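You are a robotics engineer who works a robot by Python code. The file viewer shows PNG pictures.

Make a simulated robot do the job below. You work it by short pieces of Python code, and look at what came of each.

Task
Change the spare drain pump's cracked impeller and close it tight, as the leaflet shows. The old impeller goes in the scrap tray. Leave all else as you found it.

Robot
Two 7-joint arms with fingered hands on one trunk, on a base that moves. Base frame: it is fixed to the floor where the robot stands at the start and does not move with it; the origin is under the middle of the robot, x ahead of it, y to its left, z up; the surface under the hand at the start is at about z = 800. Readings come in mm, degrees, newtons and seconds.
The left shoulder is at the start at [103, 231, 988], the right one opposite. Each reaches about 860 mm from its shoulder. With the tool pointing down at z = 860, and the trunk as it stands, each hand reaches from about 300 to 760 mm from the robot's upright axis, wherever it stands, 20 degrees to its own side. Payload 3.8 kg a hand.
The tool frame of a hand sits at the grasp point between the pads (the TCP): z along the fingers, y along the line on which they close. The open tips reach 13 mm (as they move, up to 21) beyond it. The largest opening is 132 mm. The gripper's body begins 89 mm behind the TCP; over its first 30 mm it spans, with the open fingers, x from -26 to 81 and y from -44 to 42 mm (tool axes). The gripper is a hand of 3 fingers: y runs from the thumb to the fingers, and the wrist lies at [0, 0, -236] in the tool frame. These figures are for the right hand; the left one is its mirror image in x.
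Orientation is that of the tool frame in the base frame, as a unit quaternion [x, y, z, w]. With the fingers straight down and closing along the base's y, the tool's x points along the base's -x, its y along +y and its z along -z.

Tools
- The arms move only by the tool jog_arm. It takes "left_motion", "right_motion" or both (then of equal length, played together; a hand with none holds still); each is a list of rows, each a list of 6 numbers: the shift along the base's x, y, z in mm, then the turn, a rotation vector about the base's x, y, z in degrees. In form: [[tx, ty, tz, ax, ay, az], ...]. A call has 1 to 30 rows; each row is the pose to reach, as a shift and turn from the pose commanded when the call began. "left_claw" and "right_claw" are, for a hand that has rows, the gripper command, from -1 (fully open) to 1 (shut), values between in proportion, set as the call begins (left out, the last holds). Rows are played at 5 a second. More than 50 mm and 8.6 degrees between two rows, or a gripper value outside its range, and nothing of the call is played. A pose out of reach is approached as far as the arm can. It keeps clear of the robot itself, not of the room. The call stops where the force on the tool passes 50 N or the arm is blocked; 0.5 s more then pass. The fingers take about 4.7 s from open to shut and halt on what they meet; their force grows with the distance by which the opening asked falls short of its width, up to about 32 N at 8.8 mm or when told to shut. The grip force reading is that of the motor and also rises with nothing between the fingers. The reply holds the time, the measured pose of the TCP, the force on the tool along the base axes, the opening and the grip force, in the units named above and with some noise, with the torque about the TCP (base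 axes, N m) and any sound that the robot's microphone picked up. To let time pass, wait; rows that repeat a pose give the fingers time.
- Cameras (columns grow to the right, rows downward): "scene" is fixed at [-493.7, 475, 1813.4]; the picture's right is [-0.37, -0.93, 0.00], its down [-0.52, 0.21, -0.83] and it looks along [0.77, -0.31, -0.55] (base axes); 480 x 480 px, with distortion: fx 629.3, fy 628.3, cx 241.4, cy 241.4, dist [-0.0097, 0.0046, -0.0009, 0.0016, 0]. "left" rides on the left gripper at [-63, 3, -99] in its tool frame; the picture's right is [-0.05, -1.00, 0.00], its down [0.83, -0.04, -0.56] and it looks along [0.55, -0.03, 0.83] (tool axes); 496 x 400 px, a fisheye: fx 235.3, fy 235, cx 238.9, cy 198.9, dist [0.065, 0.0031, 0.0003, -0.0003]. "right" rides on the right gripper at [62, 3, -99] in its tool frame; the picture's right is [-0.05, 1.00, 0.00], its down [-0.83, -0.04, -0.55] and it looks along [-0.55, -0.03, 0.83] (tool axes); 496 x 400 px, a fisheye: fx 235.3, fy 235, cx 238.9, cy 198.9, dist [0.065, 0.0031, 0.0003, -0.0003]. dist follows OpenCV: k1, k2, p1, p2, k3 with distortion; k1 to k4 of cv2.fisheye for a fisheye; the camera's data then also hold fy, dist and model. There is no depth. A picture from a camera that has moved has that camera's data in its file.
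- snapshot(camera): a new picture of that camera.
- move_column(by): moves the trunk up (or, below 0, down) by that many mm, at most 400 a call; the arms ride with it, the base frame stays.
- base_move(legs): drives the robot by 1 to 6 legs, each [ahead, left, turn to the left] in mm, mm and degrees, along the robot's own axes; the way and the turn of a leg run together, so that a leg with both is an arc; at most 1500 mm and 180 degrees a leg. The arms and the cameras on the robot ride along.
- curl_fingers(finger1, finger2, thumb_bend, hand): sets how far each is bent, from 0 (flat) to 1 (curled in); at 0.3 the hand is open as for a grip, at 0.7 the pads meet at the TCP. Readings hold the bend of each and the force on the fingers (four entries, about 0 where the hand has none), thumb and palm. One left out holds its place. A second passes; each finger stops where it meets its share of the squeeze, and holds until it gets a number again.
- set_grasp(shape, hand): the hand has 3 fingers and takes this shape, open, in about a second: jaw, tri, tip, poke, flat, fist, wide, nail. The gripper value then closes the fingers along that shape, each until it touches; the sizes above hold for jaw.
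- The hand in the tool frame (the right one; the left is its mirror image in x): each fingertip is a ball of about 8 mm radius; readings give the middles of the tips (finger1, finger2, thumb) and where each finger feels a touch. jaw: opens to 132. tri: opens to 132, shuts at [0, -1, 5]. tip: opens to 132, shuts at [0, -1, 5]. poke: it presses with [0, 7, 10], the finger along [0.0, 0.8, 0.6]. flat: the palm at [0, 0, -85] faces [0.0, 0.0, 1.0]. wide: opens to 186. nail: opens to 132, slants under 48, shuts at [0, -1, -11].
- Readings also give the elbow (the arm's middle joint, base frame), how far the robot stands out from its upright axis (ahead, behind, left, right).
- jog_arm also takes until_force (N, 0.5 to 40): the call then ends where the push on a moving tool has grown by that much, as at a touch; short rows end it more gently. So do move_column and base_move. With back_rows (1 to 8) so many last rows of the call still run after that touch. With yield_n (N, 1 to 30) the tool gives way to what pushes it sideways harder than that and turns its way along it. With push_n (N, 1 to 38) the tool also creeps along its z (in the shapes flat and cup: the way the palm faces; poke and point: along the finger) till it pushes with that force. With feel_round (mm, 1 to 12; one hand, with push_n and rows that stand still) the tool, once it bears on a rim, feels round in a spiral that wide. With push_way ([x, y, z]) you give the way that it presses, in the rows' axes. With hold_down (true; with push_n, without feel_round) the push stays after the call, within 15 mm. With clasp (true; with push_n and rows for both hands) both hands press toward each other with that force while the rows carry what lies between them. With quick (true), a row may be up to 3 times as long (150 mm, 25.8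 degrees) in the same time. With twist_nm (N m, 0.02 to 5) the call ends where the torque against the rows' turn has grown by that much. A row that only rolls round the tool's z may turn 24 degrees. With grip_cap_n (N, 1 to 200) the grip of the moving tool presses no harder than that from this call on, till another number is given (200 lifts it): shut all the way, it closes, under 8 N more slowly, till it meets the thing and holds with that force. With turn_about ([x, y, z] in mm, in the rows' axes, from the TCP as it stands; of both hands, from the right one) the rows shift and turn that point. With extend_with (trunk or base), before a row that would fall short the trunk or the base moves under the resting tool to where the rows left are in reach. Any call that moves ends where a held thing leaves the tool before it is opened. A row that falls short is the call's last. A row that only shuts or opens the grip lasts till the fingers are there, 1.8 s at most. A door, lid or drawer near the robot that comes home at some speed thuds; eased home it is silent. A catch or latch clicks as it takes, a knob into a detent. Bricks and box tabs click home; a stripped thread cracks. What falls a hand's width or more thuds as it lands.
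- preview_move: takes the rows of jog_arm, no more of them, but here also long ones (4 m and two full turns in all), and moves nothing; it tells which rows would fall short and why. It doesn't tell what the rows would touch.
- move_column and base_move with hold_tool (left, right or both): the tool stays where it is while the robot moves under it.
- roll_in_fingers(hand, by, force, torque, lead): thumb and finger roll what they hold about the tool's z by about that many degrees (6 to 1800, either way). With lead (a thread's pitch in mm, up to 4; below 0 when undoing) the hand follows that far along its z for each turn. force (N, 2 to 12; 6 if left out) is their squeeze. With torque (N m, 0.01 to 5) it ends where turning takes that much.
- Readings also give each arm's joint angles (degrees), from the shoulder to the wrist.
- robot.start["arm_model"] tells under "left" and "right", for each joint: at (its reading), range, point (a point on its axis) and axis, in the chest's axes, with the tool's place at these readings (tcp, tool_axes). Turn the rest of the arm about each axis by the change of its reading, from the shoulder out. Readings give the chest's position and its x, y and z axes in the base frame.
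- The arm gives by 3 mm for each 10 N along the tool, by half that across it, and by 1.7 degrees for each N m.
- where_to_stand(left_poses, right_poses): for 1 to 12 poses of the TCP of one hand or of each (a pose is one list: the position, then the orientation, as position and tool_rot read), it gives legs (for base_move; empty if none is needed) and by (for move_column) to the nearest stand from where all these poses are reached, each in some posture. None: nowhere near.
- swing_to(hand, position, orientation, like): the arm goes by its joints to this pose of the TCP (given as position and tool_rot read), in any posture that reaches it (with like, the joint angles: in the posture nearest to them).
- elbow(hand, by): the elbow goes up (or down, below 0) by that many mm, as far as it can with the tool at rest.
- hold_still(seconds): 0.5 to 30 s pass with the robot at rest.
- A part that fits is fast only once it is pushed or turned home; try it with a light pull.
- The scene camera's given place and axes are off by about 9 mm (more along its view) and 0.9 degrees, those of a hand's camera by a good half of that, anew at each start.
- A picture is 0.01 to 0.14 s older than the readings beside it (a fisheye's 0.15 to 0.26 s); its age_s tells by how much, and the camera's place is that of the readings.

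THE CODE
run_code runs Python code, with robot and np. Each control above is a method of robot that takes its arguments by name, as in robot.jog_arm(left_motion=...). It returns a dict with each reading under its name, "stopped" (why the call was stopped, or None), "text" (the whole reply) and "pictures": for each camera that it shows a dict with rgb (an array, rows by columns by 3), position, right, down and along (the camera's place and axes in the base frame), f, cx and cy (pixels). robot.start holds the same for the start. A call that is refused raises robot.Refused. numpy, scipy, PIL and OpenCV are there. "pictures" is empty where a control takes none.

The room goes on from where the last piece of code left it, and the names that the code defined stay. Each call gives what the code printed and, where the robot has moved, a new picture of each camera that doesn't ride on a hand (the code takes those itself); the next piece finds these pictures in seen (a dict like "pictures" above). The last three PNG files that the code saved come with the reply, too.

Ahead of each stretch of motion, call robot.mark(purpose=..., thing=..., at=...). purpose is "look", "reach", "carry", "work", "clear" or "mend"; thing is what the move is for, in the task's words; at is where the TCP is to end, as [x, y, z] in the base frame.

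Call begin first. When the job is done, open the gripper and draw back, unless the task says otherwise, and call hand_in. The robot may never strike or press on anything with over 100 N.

Request:
begin()

```text
The code runs in /workdir/runs/start0.
clock: 0.0
left_position: [475.2, 170.0, 1105.3]
left_tool_rot: [0.0, 1.0, 0.0, 0.0]
left_contact_force: [0.0, 0.3, 0.4]
left_wrist_torque: [-0.02, -0.01, -0.02]
left_opening: 132.0
left_finger_force: 0.1
left_shape: jaw
left_bend: [0.3, 0.3, 0.3]
left_finger forces: [0.0, 0.1, 0.1, 0.0, 0.1, 0.0]
left_fingertips: [[-11.8, 74.9, 5.7], [12.9, 74.0, 4.9], [0.3, -75.4, 3.8]]
left_joint angles: [168.7, 64.9, -91.2, 78.9, -52.3, 115.2, -35.0]
left_elbow: [306.4, 369.8, 1198.9]
right_position: [540.9, -279.7, 1020.1]
right_tool_rot: [0.0, 1.0, 0.0, 0.001]
right_contact_force: [1.8, -0.3, 0.0]
right_wrist_torque: [0.01, 0.03, 0.01]
right_opening: 131.8
right_finger_force: 0.0
right_shape: jaw
right_bend: [0.3, 0.3, 0.3]
right_finger forces: [0.0, 0.0, 0.0, 0.1, 0.0, 0.0]
right_fingertips: [[11.5, 74.5, 4.9], [-11.8, 73.5, 5.0], [0.0, -74.7, 4.2]]
right_joint angles: [147.8, 75.6, -78.6, 79.2, -69.1, 115.2, 130.6]
right_elbow: [320.9, -429.0, 1120.3]
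trunk travel left (down, up): [-265.0, 217.0]
robot x, y, heading: [0.0, -2.5, -0.3]
stands out: [592.0, 296.0, 441.0, 497.0]
chest position: [60.5, 0.3, 969.6]
chest axes: [[0.8241, 0.0, -0.5665], [0.0, 1.0, 0.0], [0.5665, 0.0, 0.8241]]
at 0 s; pictures: scene
```

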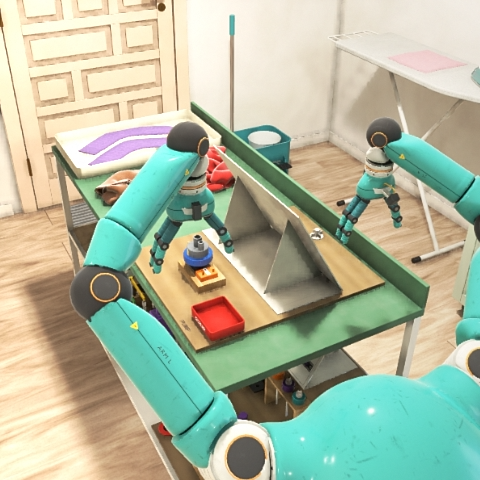

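```python
from PIL import Image
import cv2
print(robot.start.keys())
def save(p,name,scale=2):
    im=Image.fromarray(p['rgb']); im=im.resize((im.width*scale,im.height*scale),Image.LANCZOS); im.save(name)
P={}
for c in ['scene','left','right']:
    r=robot.snapshot(camera=c)
    p=r['pictures'][c]; P[c]=p
    print(c,{k:v for k,v in p.items() if k!='rgb'})
    save(p,c+'0.png')
print(robot.start['arm_model'])
```

```text
dict_keys(['stopped', 'text', 'clock', 'left_position', 'left_tool_rot', 'left_contact_force', 'left_wrist_torque', 'left_opening', 'left_finger_force', 'left_shape', 'left_bend', 'left_finger forces', 'left_fingertips', 'left_joint angles', 'left_elbow', 'right_position', 'right_tool_rot', 'right_contact_force', 'right_wrist_torque', 'right_opening', 'right_finger_force', 'right_shape', 'right_bend', 'right_finger forces', 'right_fingertips', 'right_joint angles', 'right_elbow', 'trunk travel left (down, up)', 'robot x, y, heading', 'stands out', 'chest position', 'chest axes', 'pictures', 'arm_model'])
scene {'position': array([-493.7,  475. , 1813.4]), 'right': array([-0.3712, -0.9286,  0.    ]), 'down': array([-0.5152,  0.206 , -0.8319]), 'along': array([ 0.7725, -0.3088, -0.5549]), 'f': 629.3, 'cx': 241.4, 'cy': 241.4, 'fy': 628.3, 'dist': array([-0.0097,  0.0046, -0.0009,  0.0016,  0.    ]), 'model': 'radial', 'age_s': 0.061}
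left {'position': array([ 537.8,  173.4, 1204.6]), 'right': array([ 0.0538, -0.9985,  0.    ]), 'down': array([-0.8306, -0.0447,  0.555 ]), 'along': array([-0.5543, -0.0299, -0.8318]), 'f': 235.3, 'cx': 238.9, 'cy': 198.9, 'fy': 235.0, 'dist': array([ 0.065 ,  0.0031,  0.0003, -0.0003]), 'model': 'fisheye', 'age_s': 0.155}
right {'position': array([ 477.4, -276.5, 1118.5]), 'right': array([ 5.290e-02,  9.986e-01, -1.000e-04]), 'down': array([ 0.83  , -0.0439,  0.5561]), 'along': array([ 0.5553, -0.0295, -0.8311]), 'f': 235.3, 'cx': 238.9, 'cy': 198.9, 'fy': 235.0, 'dist': array([ 0.065 ,  0.0031,  0.0003, -0.0003]), 'model': 'fisheye', 'age_s': 0.175}
{'left': {'at': [168.74, 64.89, -91.21, 78.85, -52.29, 115.16, -35.03], 'range': [[-66.0, 170.0], [-23.0, 147.0], [-147.0, 147.0], [2.0, 144.0], [-164.0, 164.0], [-115.0, 115.0], [-172.0, 172.0]], 'point': [[20.0, 173.9, 0.0], [24.0, 231.0, 38.6], [36.7, 280.4, 120.7], [71.2, 370.6, 326.9], [92.0, 319.8, 410.1], [129.9, 169.9, 540.7], [161.1, 169.9, 495.3]], 'axis': [[0.0, -0.9553, -0.2955], [-0.9807, -0.0577, 0.1866], [-0.1314, -0.5116, -0.8491], [0.9775, 0.0758, -0.197], [-0.1874, 0.7408, -0.645], [0.6747, 0.5744, 0.4636], [-0.5665, 0.0003, 0.8241]], 'slides': [False, False, False, False, False, False, False], 'tcp': [263.8, 169.8, 345.9], 'tool_axes': [[-0.8241, -0.0005, -0.5665], [-0.0002, 1.0, -0.0005], [0.5665, -0.0003, -0.8241]]}, 'right': {'at': [147.78, 75.59, -78.55, 79.17, -69.09, 115.16, 130.61], 'range': [[-66.0, 170.0], [-23.0, 147.0], [-147.0, 147.0], [2.0, 144.0], [-164.0, 164.0], [-115.0, 115.0], [-172.0, 172.0]], 'point': [[20.0, -173.9, 0.0], [30.9, -231.8, 36.0], [57.9, -297.8, 101.3], [129.1, -430.3, 272.1], [166.6, -398.0, 358.7], [232.3, -278.8, 508.4], [263.5, -278.8, 463.2]], 'axis': [[0.0, -0.9553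, 0.2955], [0.846, -0.1575, -0.5093], [0.2794, -0.6827, 0.6752], [-0.9193, 0.0128, 0.3933], [0.3247, 0.5893, 0.7398], [-0.5358, 0.7592, -0.3696], [0.5674, -0.0004, -0.8234]], 'slides': [False, False, False, False, False, False, False], 'tcp': [366.4, -278.9, 313.8], 'tool_axes': [[-0.8234, 0.0001, -0.5674], [0.0003, 1.0, -0.0003], [0.5674, -0.0004, -0.8234]]}}
at 0 s; pictures: scene0.png, left0.png, right0.png
```

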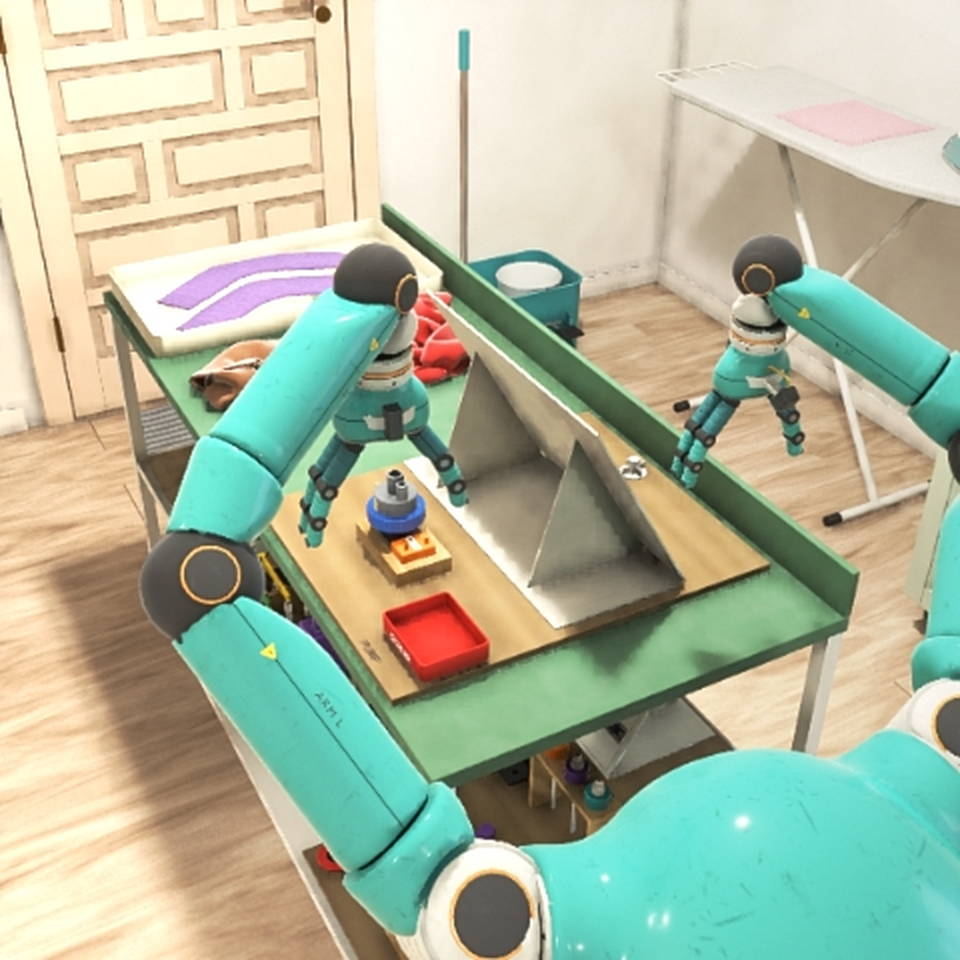

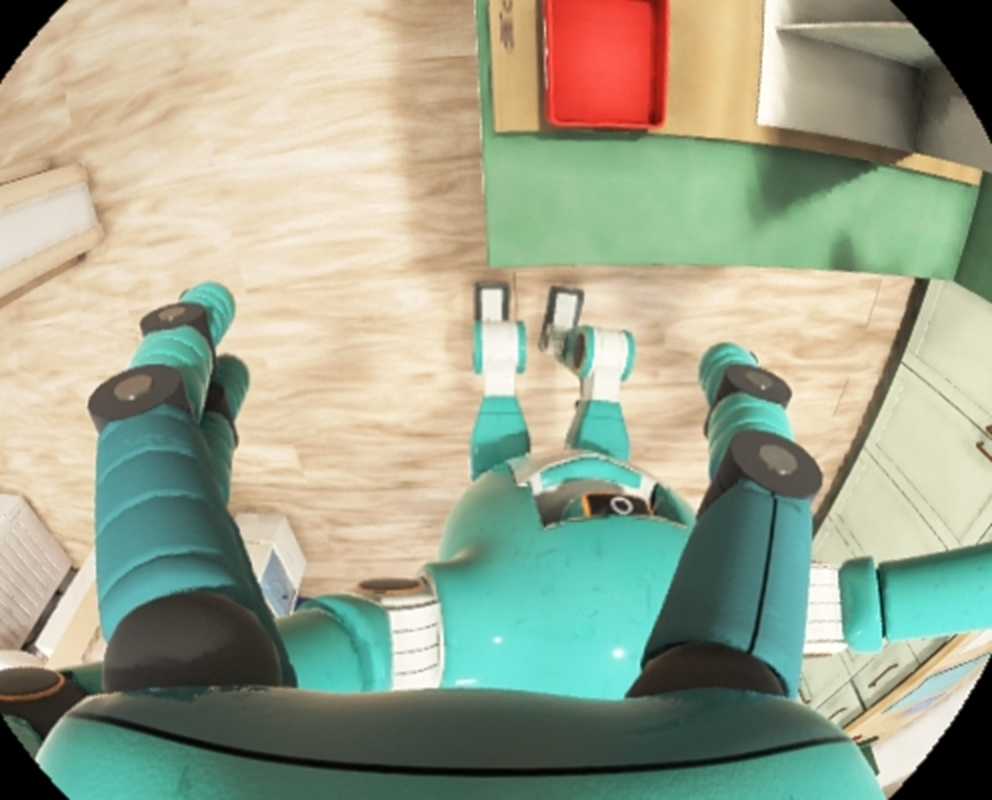

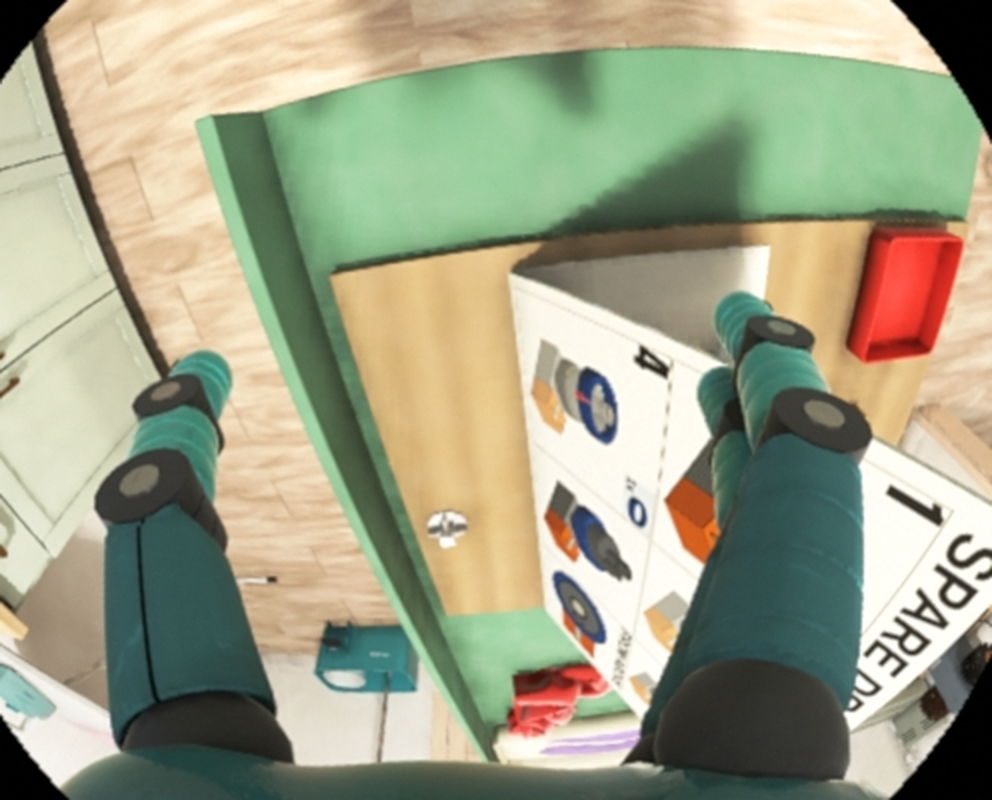

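```python
from scipy.spatial.transform import Rotation as R
def Kmat(p): return np.array([[p['f'],0,p['cx']],[0,p['fy'],p['cy']],[0,0,1.]])
def camR(p): return np.stack([p['right'],p['down'],p['along']],1)
def ray(p,uv):
    uv=np.array(uv,float).reshape(-1,1,2)
    if p['model']=='fisheye':
        x=(uv[:,0,0]-p['cx'])/p['f']; y=(uv[:,0,1]-p['cy'])/p['fy']
        td=np.hypot(x,y); th=td.copy(); k=p['dist']
        for i in range(20):
            f=th*(1+k[0]*th**2+k[1]*th**4+k[2]*th**6+k[3]*th**8)-td
            df=1+3*k[0]*th**2+5*k[1]*th**4+7*k[2]*th**6+9*k[3]*th**8
            th=th-f/df
        s=np.sin(th)/np.maximum(td,1e-9)
        d=np.stack([x*s,y*s,np.cos(th)],1)
    else:
        n=cv2.undistortPoints(uv,Kmat(p),p['dist']).reshape(-1,2)
        d=np.c_[n,np.ones(len(n))]; d/=np.linalg.norm(d,axis=1,keepdims=True)
    return d@camR(p).T
def proj(p,X):
    X=np.array(X,float).reshape(-1,3)
    c=(X-p['position'])@camR(p)
    if p['model']=='fisheye':
        r=np.hypot(c[:,0],c[:,1]); th=np.arctan2(r,c[:,2]); k=p['dist']
        td=th*(1+k[0]*th**2+k[1]*th**4+k[2]*th**6+k[3]*th**8)
        s=td/np.maximum(r,1e-9)
        return np.stack([p['cx']+p['f']*c[:,0]*s,p['cy']+p['fy']*c[:,1]*s],1)
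    else:
        return cv2.projectPoints(c,np.zeros(3),np.zeros(3),Kmat(p),p['dist'])[0].reshape(-1,2)
def onz(p,uv,z):
    d=ray(p,uv); t=(z-p['position'][2])/d[:,2]
    return p['position']+d*t[:,None]
def tri(obs):
    A=np.zeros((3,3));b=np.zeros(3)
    for p,uv in obs:
        d=ray(p,uv)[0]; M=np.eye(3)-np.outer(d,d); A+=M; b+=M@p['position']
    X=np.linalg.solve(A,b)
    return X,[np.round(proj(p,X)[0]-uv,1) for p,uv in obs]
def crop(p,box,name,scale=6):
    im=Image.fromarray(p['rgb']).crop(box); im=im.resize((im.width*scale,im.height*scale),Image.BICUBIC); im.save(name)
np.set_printoptions(precision=1,suppress=True)
S=P['scene'];L=P['left'];Rr=P['right']
print('impeller',tri([(S,(317,234)),(Rr,(223,263))]))
print('board corner near right',tri([(S,(385,283)),(Rr,(166,136))]))
print('board corner near left',tri([(S,(196.5,350)),(L,(247.5,65.5)),(Rr,(483,110))]))
print('stand base near left',tri([(S,(278,314)),(L,(379,62)),(Rr,(384,123))]))
print('stand base near right',tri([(S,(342,293)),(Rr,(255.5,136))]))
print('table near left',tri([(S,(216,392)),(L,(244.5,132.5))]))
for n,uv in dict(pump=(198,262),tray=(218,322),standtopnear=(299,217),standtopfar=(219,150)).items():
    for z in (800,850,900,1000): print(n,z,onz(S,uv,z))
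crop(S,(160,210,280,350),'a.png',7)
crop(S,(200,130,400,330),'b.png',5)
```

```text
impeller (array([ 900.4, -333.5,  766.1]), [array([1.4, 3. ]), array([0.9, 4.2])])
board corner near right (array([ 580.2, -373.4,  806.5]), [array([4.9, 0.1]), array([8.1, 3.5])])
board corner near left (array([527.9, 166. , 797.8]), [array([4.9, 1.8]), array([-4.3, -1.7]), array([1.8, 2.8])])
stand base near left (array([567.7, -58.2, 805.3]), [array([4.7, 1.4]), array([-2.3, -2.6]), array([4. , 3.1])])
stand base near right (array([ 595.8, -251.5,  791.9]), [array([3.6, 1.8]), array([4.9, 5. ])])
table near left (array([408.2, 164.6, 787.2]), [array([ 4. , -0.8]), array([-4.6, -1.3])])
pump 800 [[866.1  60.8 800. ]]
pump 850 [[799.   81.2 850. ]]
pump 900 [[731.9 101.6 900. ]]
pump 1000 [[ 597.8  142.5 1000. ]]
tray 800 [[609.3  95.5 800. ]]
tray 850 [[554.9 114.2 850. ]]
tray 900 [[500.5 133.  900. ]]
tray 1000 [[ 391.6  170.4 1000. ]]
standtopnear 800 [[ 977.2 -304.   800. ]]
standtopnear 850 [[ 904.6 -265.6  850. ]]
standtopnear 900 [[ 832.  -227.2  900. ]]
standtopnear 1000 [[ 686.9 -150.3 1000. ]]
standtopfar 800 [[1516.5 -238.9  800. ]]
standtopfar 850 [[1417.3 -203.7  850. ]]
standtopfar 900 [[1318.1 -168.5  900. ]]
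standtopfar 1000 [[1119.8  -98.  1000. ]]
at 0 s; pictures: a.png, b.png
```

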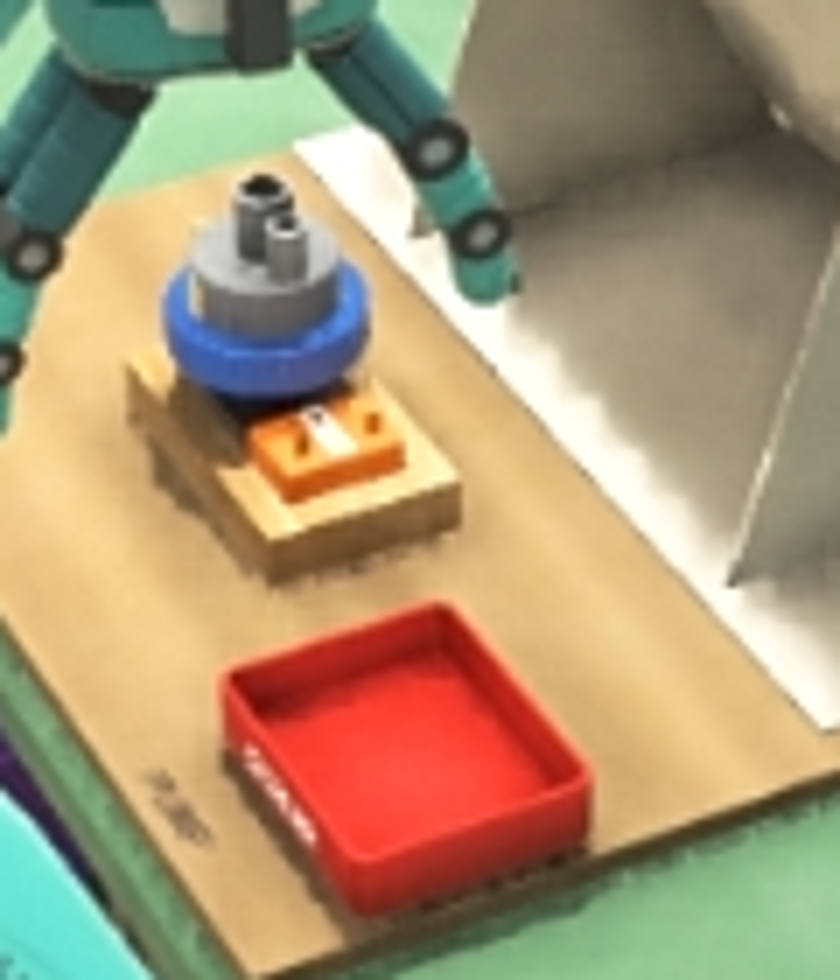

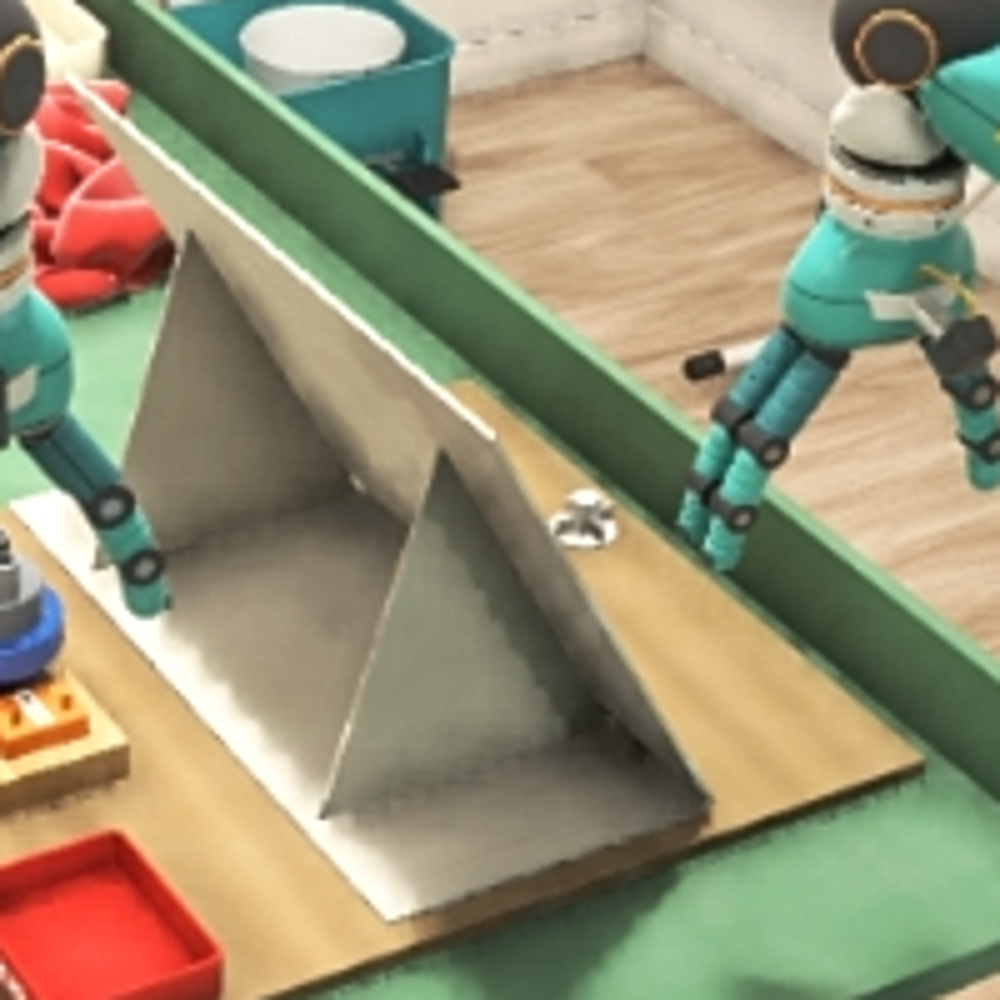

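```python
def Rdown(yaw): return R.from_euler('z',yaw,degrees=True)*R.from_quat([0,1,0,0])
def pose(p,Rm): return list(map(float,p))+list(map(float,Rm.as_quat()))
for yaw in (0,90,-90,180):
    print('R imp',yaw,robot.where_to_stand(right_poses=[pose([860,-310,815],Rdown(yaw))]))
    print('L pump',yaw,robot.where_to_stand(left_poses=[pose([790,85,860],Rdown(yaw))]))
print(onz(L,[(246,142),(283,144),(250,162),(302,165)],0))
print(onz(L,[(250,162),(302,165)],400))
print(onz(L,[(245,133),(350,133),(470,140)],790))
```

```text
R imp 0 {'stopped': None, 'text': 'legs: [[150.0, -300.0, 0.0], [0.0, 0.0, 60.0]]\nby: 0.0', 'legs': [[150.0, -300.0, 0.0], [0.0, 0.0, 60.0]], 'by': 0.0, 'pictures': {}}
L pump 0 {'stopped': None, 'text': 'legs: [[75.0, 0.0, 0.0], [0.0, 0.0, -60.0]]\nby: 0.0', 'legs': [[75.0, 0.0, 0.0], [0.0, 0.0, -60.0]], 'by': 0.0, 'pictures': {}}
R imp 90 {'stopped': None, 'text': 'legs: [[150.0, -300.0, 0.0], [0.0, 0.0, 60.0]]\nby: 0.0', 'legs': [[150.0, -300.0, 0.0], [0.0, 0.0, 60.0]], 'by': 0.0, 'pictures': {}}
L pump 90 {'stopped': None, 'text': 'legs: [[75.0, 0.0, 0.0], [0.0, 0.0, -60.0]]\nby: 0.0', 'legs': [[75.0, 0.0, 0.0], [0.0, 0.0, -60.0]], 'by': 0.0, 'pictures': {}}
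R imp -90 {'stopped': None, 'text': 'legs: [[150.0, -300.0, 0.0], [0.0, 0.0, 60.0]]\nby: 0.0', 'legs': [[150.0, -300.0, 0.0], [0.0, 0.0, 60.0]], 'by': 0.0, 'pictures': {}}
L pump -90 {'stopped': None, 'text': 'legs: [[75.0, 0.0, 0.0], [0.0, 0.0, -60.0]]\nby: 0.0', 'legs': [[75.0, 0.0, 0.0], [0.0, 0.0, -60.0]], 'by': 0.0, 'pictures': {}}
R imp 180 {'stopped': None, 'text': 'legs: [[150.0, -300.0, 0.0], [0.0, 0.0, 60.0]]\nby: 0.0', 'legs': [[150.0, -300.0, 0.0], [0.0, 0.0, 60.0]], 'by': 0.0, 'pictures': {}}
L pump 180 {'stopped': None, 'text': 'legs: [[75.0, 0.0, 0.0], [0.0, 0.0, -60.0]]\nby: 0.0', 'legs': [[75.0, 0.0, 0.0], [0.0, 0.0, -60.0]], 'by': 0.0, 'pictures': {}}
[[ 104.6  111.8    0. ]
 [ 106.8  -90.     0. ]
 [ -12.9   81.3    0. ]
 [ -11.3 -219.3    0. ]]
[[170.  111.9 400. ]
 [171.  -88.9 400. ]]
[[ 406.   155.2  790. ]
 [ 424.7  -45.9  790. ]
 [ 460.7 -384.7  790. ]]
at 0 s; pictures: scene
```

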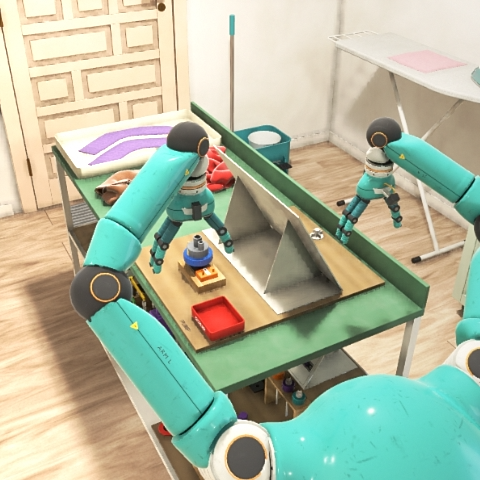

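```python
AM=robot.start['arm_model']
last=dict(robot.start)
def fk(hand,q,st=None,full=False):
    st=st or last
    m=AM[hand]; pts=np.array(m['point'],float); ax=np.array(m['axis'],float)
    Rm=np.eye(3); t=np.zeros(3); J=[]
    for i in range(7):
        a=ax[i]/np.linalg.norm(ax[i])
        J.append(Rm@pts[i]+t)
        Ri=R.from_rotvec(a*np.radians(q[i]-m['at'][i])).as_matrix()
        ti=pts[i]-Ri@pts[i]
        t=Rm@ti+t; Rm=Rm@Ri
    C=np.array(st['chest axes']).T; c=np.array(st['chest position'])
    p=C@(Rm@np.array(m['tcp'])+t)+c
    T=C@Rm@np.array(m['tool_axes']).T
    if full: return p,T,np.array(J)@C.T+c
    return p,T
for h in ('left','right'):
    print(fk(h,last[h+'_joint angles'],full=True))
def cur(h): return np.array(last[h+'_position']),R.from_quat(last[h+'_tool_rot'])
def rows_to(p0,R0,p1,R1,step=40,ang=7.5,n=None):
    d=np.array(p1,float)-p0; rv=(R1*R0.inv()).as_rotvec(degrees=True)
    n=n or max(1,int(np.ceil(max(np.linalg.norm(d)/step,np.linalg.norm(rv)/ang))))
    return [list(map(float,np.r_[d,rv]*(i+1)/n)) for i in range(n)]
CAM={'right':(np.array([62,3,-99.]),np.array([[-0.053,0.9986,0],[-0.83,-0.044,-0.555],[-0.555,-0.03,0.831]])),
     'left':(np.array([-63,3,-99.]),np.array([[-0.053,-0.9986,0],[0.83,-0.044,-0.555],[0.555,-0.03,0.831]]))}
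def vcam(h,p,Rm):
    o,A=CAM[h]; d=dict(P[h]); d['position']=np.array(p)+Rm.apply(o); d['right'],d['down'],d['along']=Rm.apply(A); return d
leaf=np.array([[596,-251,800],[988,-203,800],[967,-44,1077],[575,-92,1077]],float)
for pos,yaw,tilt in [((700,-320,1000),75,35),((680,-330,1000),65,35),((720,-310,1000),85,35),((740,-300,1000),90,35)]:
    R1=R.from_euler('z',yaw,degrees=True)*R.from_euler('y',-tilt,degrees=True)*R.from_quat([0,1,0,0])
    v=vcam('right',pos,R1)
    print(pos,yaw,tilt,v['position'],proj(v,leaf),proj(v,[860,-310,800]))
    print(robot.preview_move(right_motion=rows_to(*cur('right'),pos,R1))['text'])
```

```text
(array([ 473.7,  170.3, 1104.9]), array([[-1., -0., -0.],
       [-0.,  1.,  0.],
       [ 0.,  0., -1.]]), array([[  77. ,  174.2,  958.3],
       [ 102.2,  231.3,  987.8],
       [ 159.2,  280.7, 1048.2],
       [ 304.5,  371. , 1198.5],
       [ 368.8,  320.1, 1255.2],
       [ 474. ,  170.1, 1341.3],
       [ 473.9,  170.2, 1286.2]]))
(array([ 540. , -278.8, 1020.5]), array([[-1., -0.,  0.],
       [-0.,  1., -0.],
       [-0., -0., -1.]]), array([[  77. , -173.6,  958.3],
       [ 106.4, -231.5,  981.8],
       [ 165.6, -297.5, 1020.3],
       [ 321. , -430. , 1120.7],
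       [ 401. , -397.7, 1170.8],
       [ 539.9, -278.4, 1256.9],
       [ 540. , -278.5, 1201.9]]))
(700, -320, 1000) 75 35 [ 669.3 -423.1 1045.5] [[338.8  41.2]
 [100.9 136.7]
 [150.1 302.7]
 [385.5 297.7]] [[112.6  65.5]]
right hand would fall short: row 11 (row 11: the arm is stretched; short by 10.0 mm and 5.0 degrees; no clear posture reaches the last pose from here; it does with the base 100.0 mm ahead and 0.0 to the left; it does with the tool turned by [-3.0, -12.0, -9.0] degrees about the base axes; with extend_with the robot looks for a place from which the rows are in reach)
right fingertips at the last pose, as now bent (base frame): [[626.0, -307.0, 989.0], [632.0, -288.0, 1003.0], [773.0, -336.0, 997.0]]
(680, -330, 1000) 65 35 [ 631.8 -426.2 1045.5] [[332.4  38. ]
 [125.7 152.3]
 [180.2 302.5]
 [402.8 295.7]] [[124.4  90. ]]
every row is in reach
right fingertips at the last pose, as now bent (base frame): [[610.0, -304.0, 989.0], [618.0, -286.0, 1003.0], [749.0, -359.0, 997.0]]
(720, -310, 1000) 85 35 [ 707.6 -416.9 1045.5] [[345.1  47.8]
 [ 78.7 117.4]
 [120.5 302.5]
 [368.9 299.3]] [[108.2  37.3]]
right hand would fall short: row 11, 12, 13 (row 11: the arm is stretched; short by 9.0 mm and 3.0 degrees; no clear posture reaches the last pose from here; it does with the base 100.0 mm ahead and 0.0 to the left and the trunk moved by 150.0; it does with the tool turned by [-2.0, -24.0, -17.0] degrees about the base axes; with extend_with the robot looks for a place from which the rows are in reach)
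right fingertips at the last pose, as now bent (base frame): [[645.0, -310.0, 989.0], [647.0, -290.0, 1003.0], [795.0, -313.0, 997.0]]
(740, -300, 1000) 90 35 [ 737.  -407.6 1045.5] [[356.5  49.6]
 [ 71.9 102.9]
 [109.2 302.8]
 [368.7 299. ]] [[116.1  16.1]]
right hand would fall short: row 10, 11, 12, 13 (row 10: the arm is stretched; short by 11.0 mm and 5.0 degrees; no clear posture reaches the last pose from here; it does with the base 200.0 mm ahead and 0.0 to the left; it does with the tool turned by [0.0, -25.0, -17.0] degrees about the base axes; with extend_with the robot looks for a place from which the rows are in reach)
right fingertips at the last pose, as now bent (base frame): [[666.0, -306.0, 989.0], [666.0, -286.0, 1003.0], [815.0, -297.0, 997.0]]
at 0 s; pictures: scene
```

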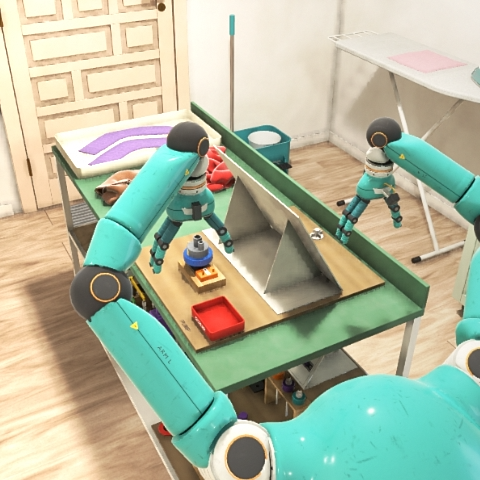

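```python
def upd(r,show=True,h=None):
    global last
    for k,v in r.items():
        if k not in('pictures',): last[k]=v
    if show:
        print('stopped:',r['stopped'],'t',r.get('clock'))
        for hh in ([h] if h else ['left','right']):
            print(hh,{k:r.get(hh+'_'+k) for k in ('position','tool_rot','contact_force','wrist_torque','opening','finger_force','joint angles')})
        for l in r['text'].split('\n'):
            if not (l.startswith('left_') or l.startswith('right_') or l.startswith('chest') or l.startswith('clock') or l.startswith('trunk') or l.startswith('stands')): print('  >',l)
    return r
robot.mark(purpose='reach',thing='the spare drain pump and its leaflet',at=[741,-320,1020])
r=upd(robot.base_move(legs=[[200,-40,0]]))
pos=(770,-310,1000)
R1=R.from_euler('z',85,degrees=True)*R.from_euler('y',-35,degrees=True)*R.from_quat([0,1,0,0])
rows=rows_to(*cur('right'),pos,R1)
print(robot.preview_move(right_motion=rows)['text'])
print(r['pictures'].keys())
for c in r['pictures']:
    P[c+'1']=r['pictures'][c]
    if c!='scene': save(r['pictures'][c],c+'.png')
```

```text
stopped: stopped in leg 1: the robot was blocked (the scanner: something stands in the base's way); the commanded pose is now the measured one t 5.9
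left {'position': [611.2, 142.2, 1104.7], 'tool_rot': [0.0, 1.0, 0.0, 0.0], 'contact_force': [0.5, -0.4, 0.6], 'wrist_torque': [-0.01, -0.01, 0.01], 'opening': 132.0, 'finger_force': 0.1, 'joint angles': [168.7, 64.9, -91.2, 78.9, -52.3, 115.2, -35.0]}
right {'position': [677.4, -306.5, 1019.6], 'tool_rot': [0.0, 1.0, 0.0, 0.001], 'contact_force': [-0.8, 0.4, 1.1], 'wrist_torque': [-0.04, 0.0, 0.0], 'opening': 131.8, 'finger_force': 0.0, 'joint angles': [147.8, 75.6, -78.6, 79.2, -69.1, 115.2, 130.6]}
  > robot x, y, heading: [139.3, -26.1, 0.1]
  > stops so far: 1
  > stopped in leg 1: the robot was blocked (the scanner: something stands in the base's way); the commanded pose is now the measured one
every row is in reach
right fingertips at the last pose, as now bent (base frame): [[696.0, -310.0, 990.0], [697.0, -291.0, 1004.0], [845.0, -314.0, 997.0]]
dict_keys([])
at 6 s; pictures: scene
```

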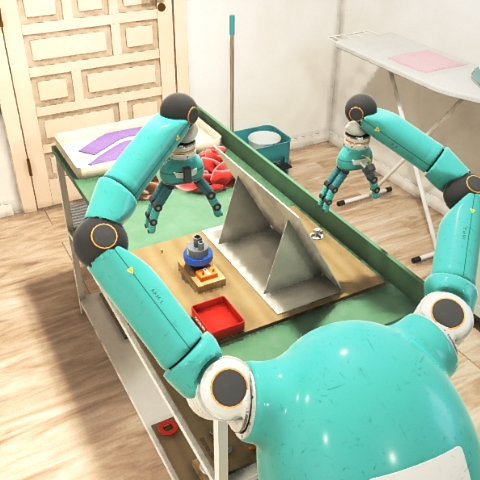

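```python
def snap(c,name=None):
    p=robot.snapshot(camera=c)['pictures'][c]
    if name: P[name]=p
    return p
snap('left','L1');snap('right','R1');P['S1']=seen['scene']
ST={'0':dict(robot.start),'1':dict(last)}
save(P['L1'],'L1.png');save(P['R1'],'R1.png')
robot.mark(purpose='look',thing='the leaflet',at=list(pos))
r=upd(robot.jog_arm(right_motion=rows),h='right')
print(r['pictures'].keys())
p=snap('right','R2');ST['2']=dict(last)
Image.fromarray(p['rgb']).rotate(180).resize((1488,1200),Image.LANCZOS).save('R2.png')
```

```text
stopped: None t 8.9
right {'position': [768.7, -309.4, 999.6], 'tool_rot': [-0.645, 0.702, 0.203, 0.224], 'contact_force': [-0.3, 0.4, -0.2], 'wrist_torque': [-0.01, 0.05, -0.02], 'opening': 131.8, 'finger_force': 0.0, 'joint angles': [129.5, 71.9, -61.5, 50.5, -58.9, 103.8, 26.2]}
  > right joints allow a turn about the tool's z of: [150.0, -200.0]
  > robot x, y, heading: [139.3, -26.1, 0.1]
  > stops so far: 1
dict_keys([])
at 9 s; pictures: scene, L1.png, R1.png, R2.png
```

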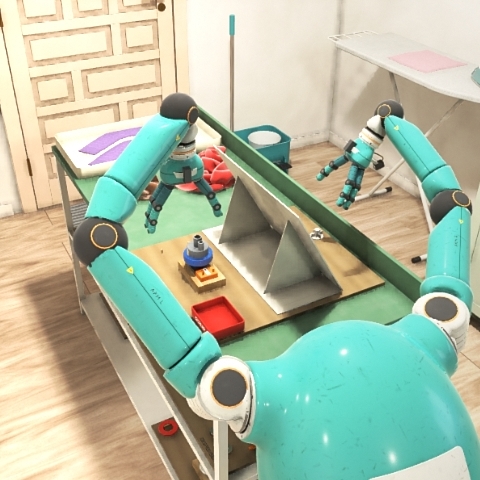

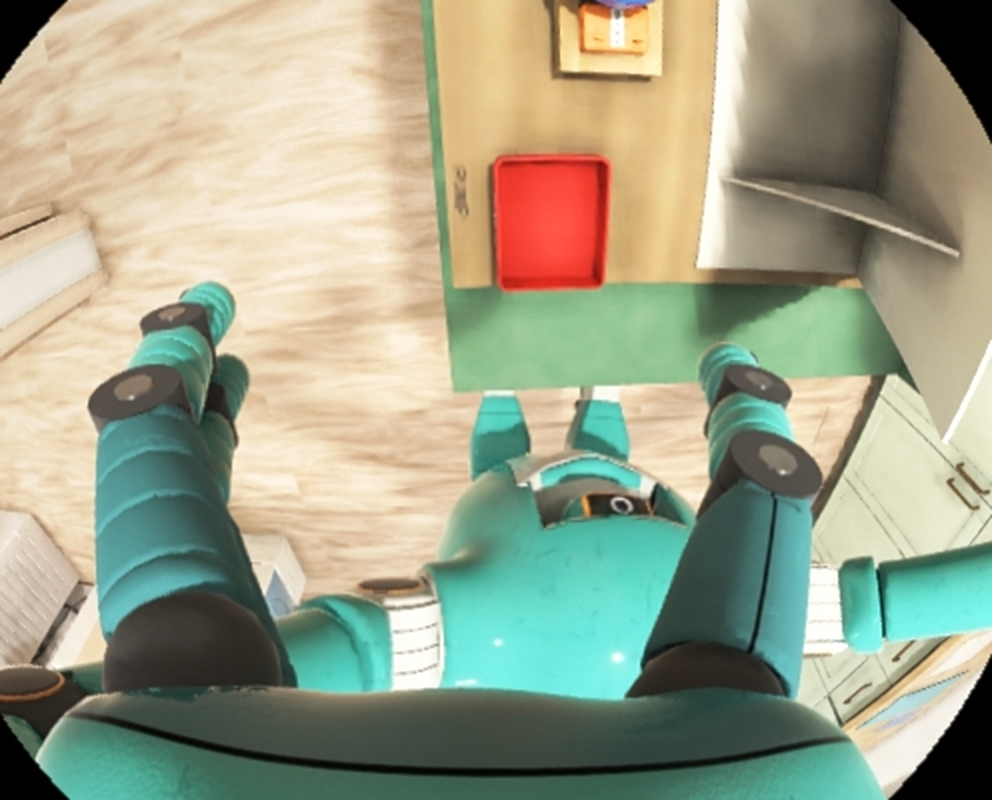

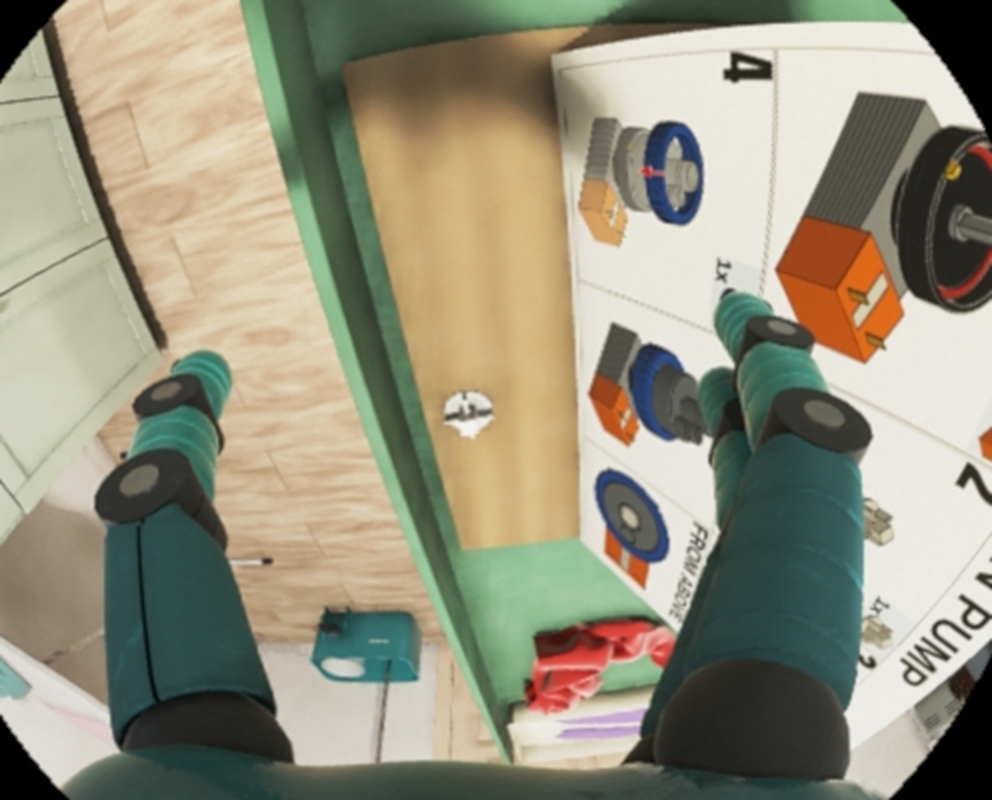

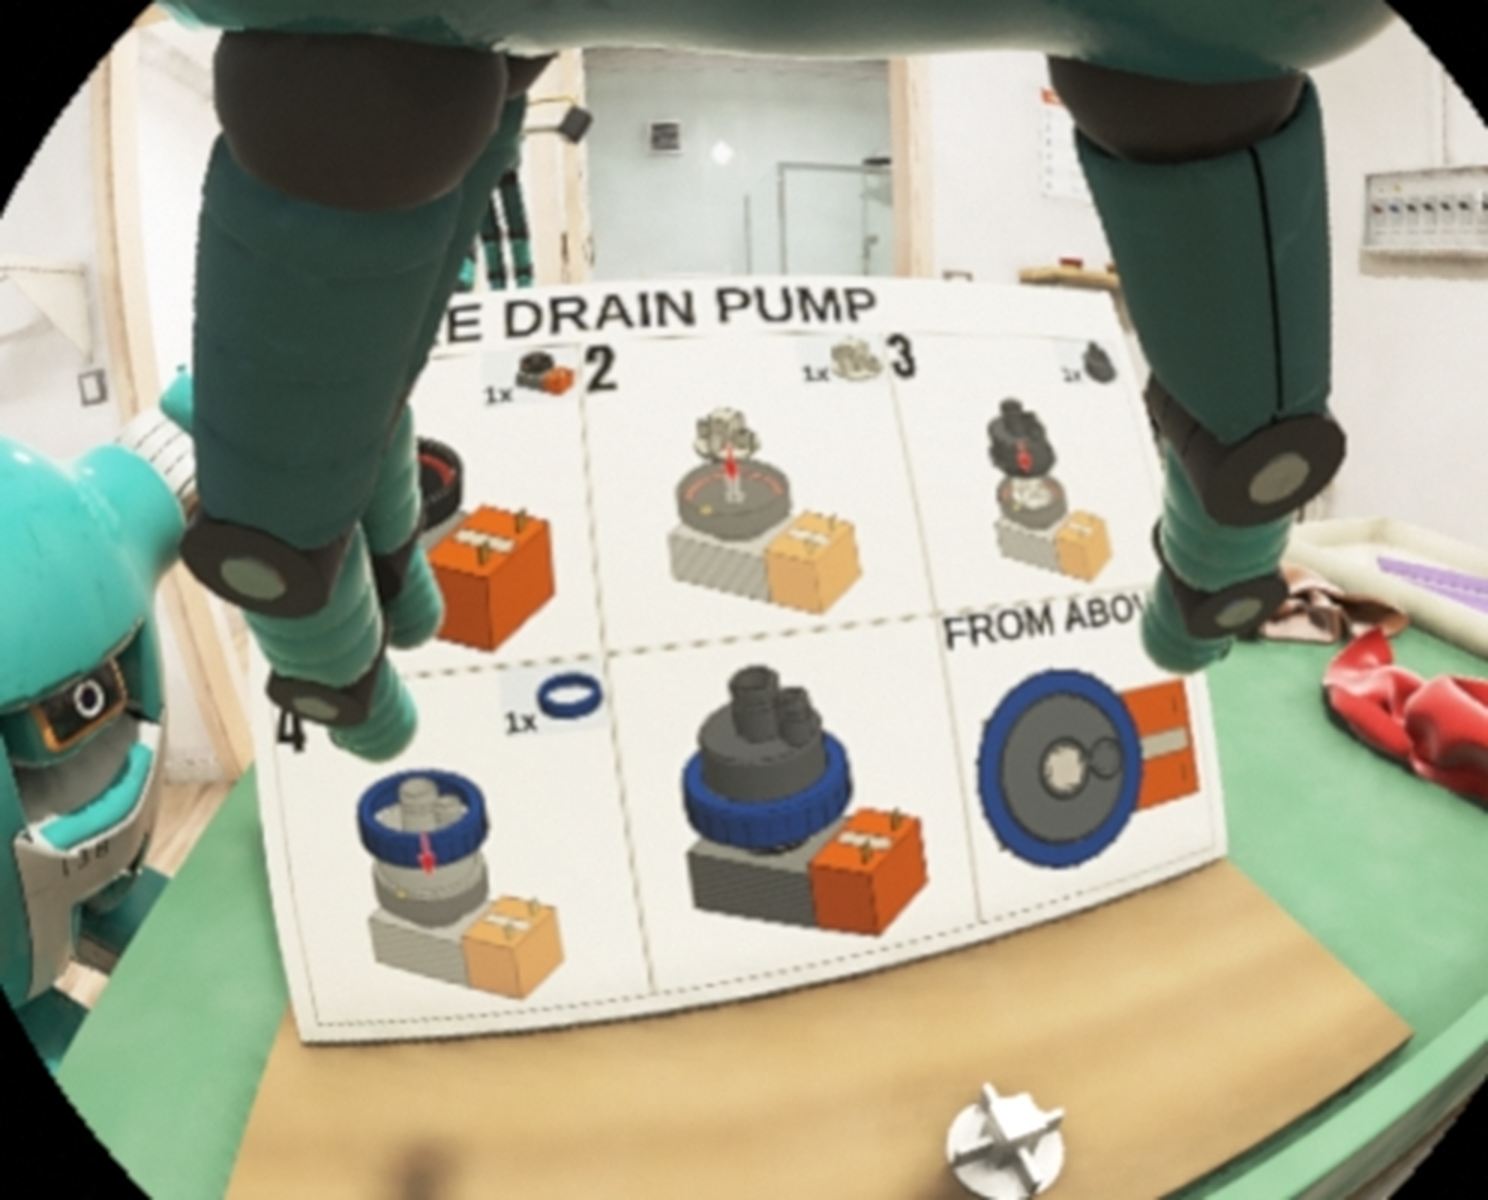

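```python
def snapn(c,name=None,n=8):
    ps=[snap(c) for i in range(n)]
    p=dict(ps[-1]); p['rgb']=np.clip(np.mean([q['rgb'].astype(float) for q in ps],0)+.5,0,255).astype(np.uint8)
    if name: P[name]=p; ST[name]=dict(last)
    return p
p=snapn('right','R2')
def r180(x,y): return ((1488-x)/3-.5,(1200-y)/3-.5)
def h2(x,y): return (x/2-.25,y/2-.25)
A,e=tri([(p,r180(302,1042)),(P['R1'],h2(552,56)),(Rr,h2(511,272))]);print(A,e)
B,e=tri([(p,r180(1226,857)),(P['R1'],h2(581,539)),(Rr,h2(542,596))]);print(B,e)
print('imp',tri([(p,r180(1005,1140)),(P['R1'],h2(468,412)),(Rr,h2(447,527))]))
print('board far right',tri([(p,r180(1412,1032)),(P['R1'],h2(462,549)),(Rr,h2(445,614))]))
C,e=tri([(p,r180(1108,292)),(S,(214,145))]);print(C,e)
def rect(p,O,ex,ey,w,h,s=3):
    u,v=np.meshgrid(np.arange(int(w*s))/s,np.arange(int(h*s))/s)
    X=O+u[...,None]*ex+v[...,None]*ey
    uv=proj(p,X.reshape(-1,3)).reshape(u.shape+(2,)).astype(np.float32)
    return cv2.remap(p['rgb'],uv[...,0],uv[...,1],cv2.INTER_CUBIC)
ex=(B-A)/np.linalg.norm(B-A); up=C-B; up-=ex*(up@ex); Hh=np.linalg.norm(up); up/=Hh
print(ex*100,up*100,Hh)
Image.fromarray(rect(p,A+up*330,ex,-up,400,335,3.5)).save('a.png')
Image.fromarray(rect(P['R1'],A+up*330,ex,-up,400,335,3.5)).save('b.png')
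Image.fromarray(p['rgb']).rotate(180).crop((300,345,370,400)).resize((980,770),Image.BICUBIC).save('c.png')
```

```text
[ 581.9 -257.4  807.6] [array([ 3.4, -2. ]), array([1., 3.]), array([ 1.6, -0.2])]
[1003.4 -218.8  802.8] [array([ 2.6, -6.6]), array([-0.8, -1. ]), array([2.4, 4.7])]
imp (array([ 835.5, -323.1,  812.1]), [array([ 4.3, -6.7]), array([0.7, 2.9]), array([1.7, 0.8])])
board far right (array([1008.2, -342.7,  811.7]), [array([ 2.8, -5.7]), array([-0.4,  1.5]), array([1.4, 1.5])])
[1006.   -43.5 1075.5] [array([ 0.1, -0.3]), array([ 0. , -0.2])]
[99.6  9.1 -1.1] [-3.9 53.7 84.3] 323.8198612483344
at 9 s; pictures: a.png, b.png, c.png
```

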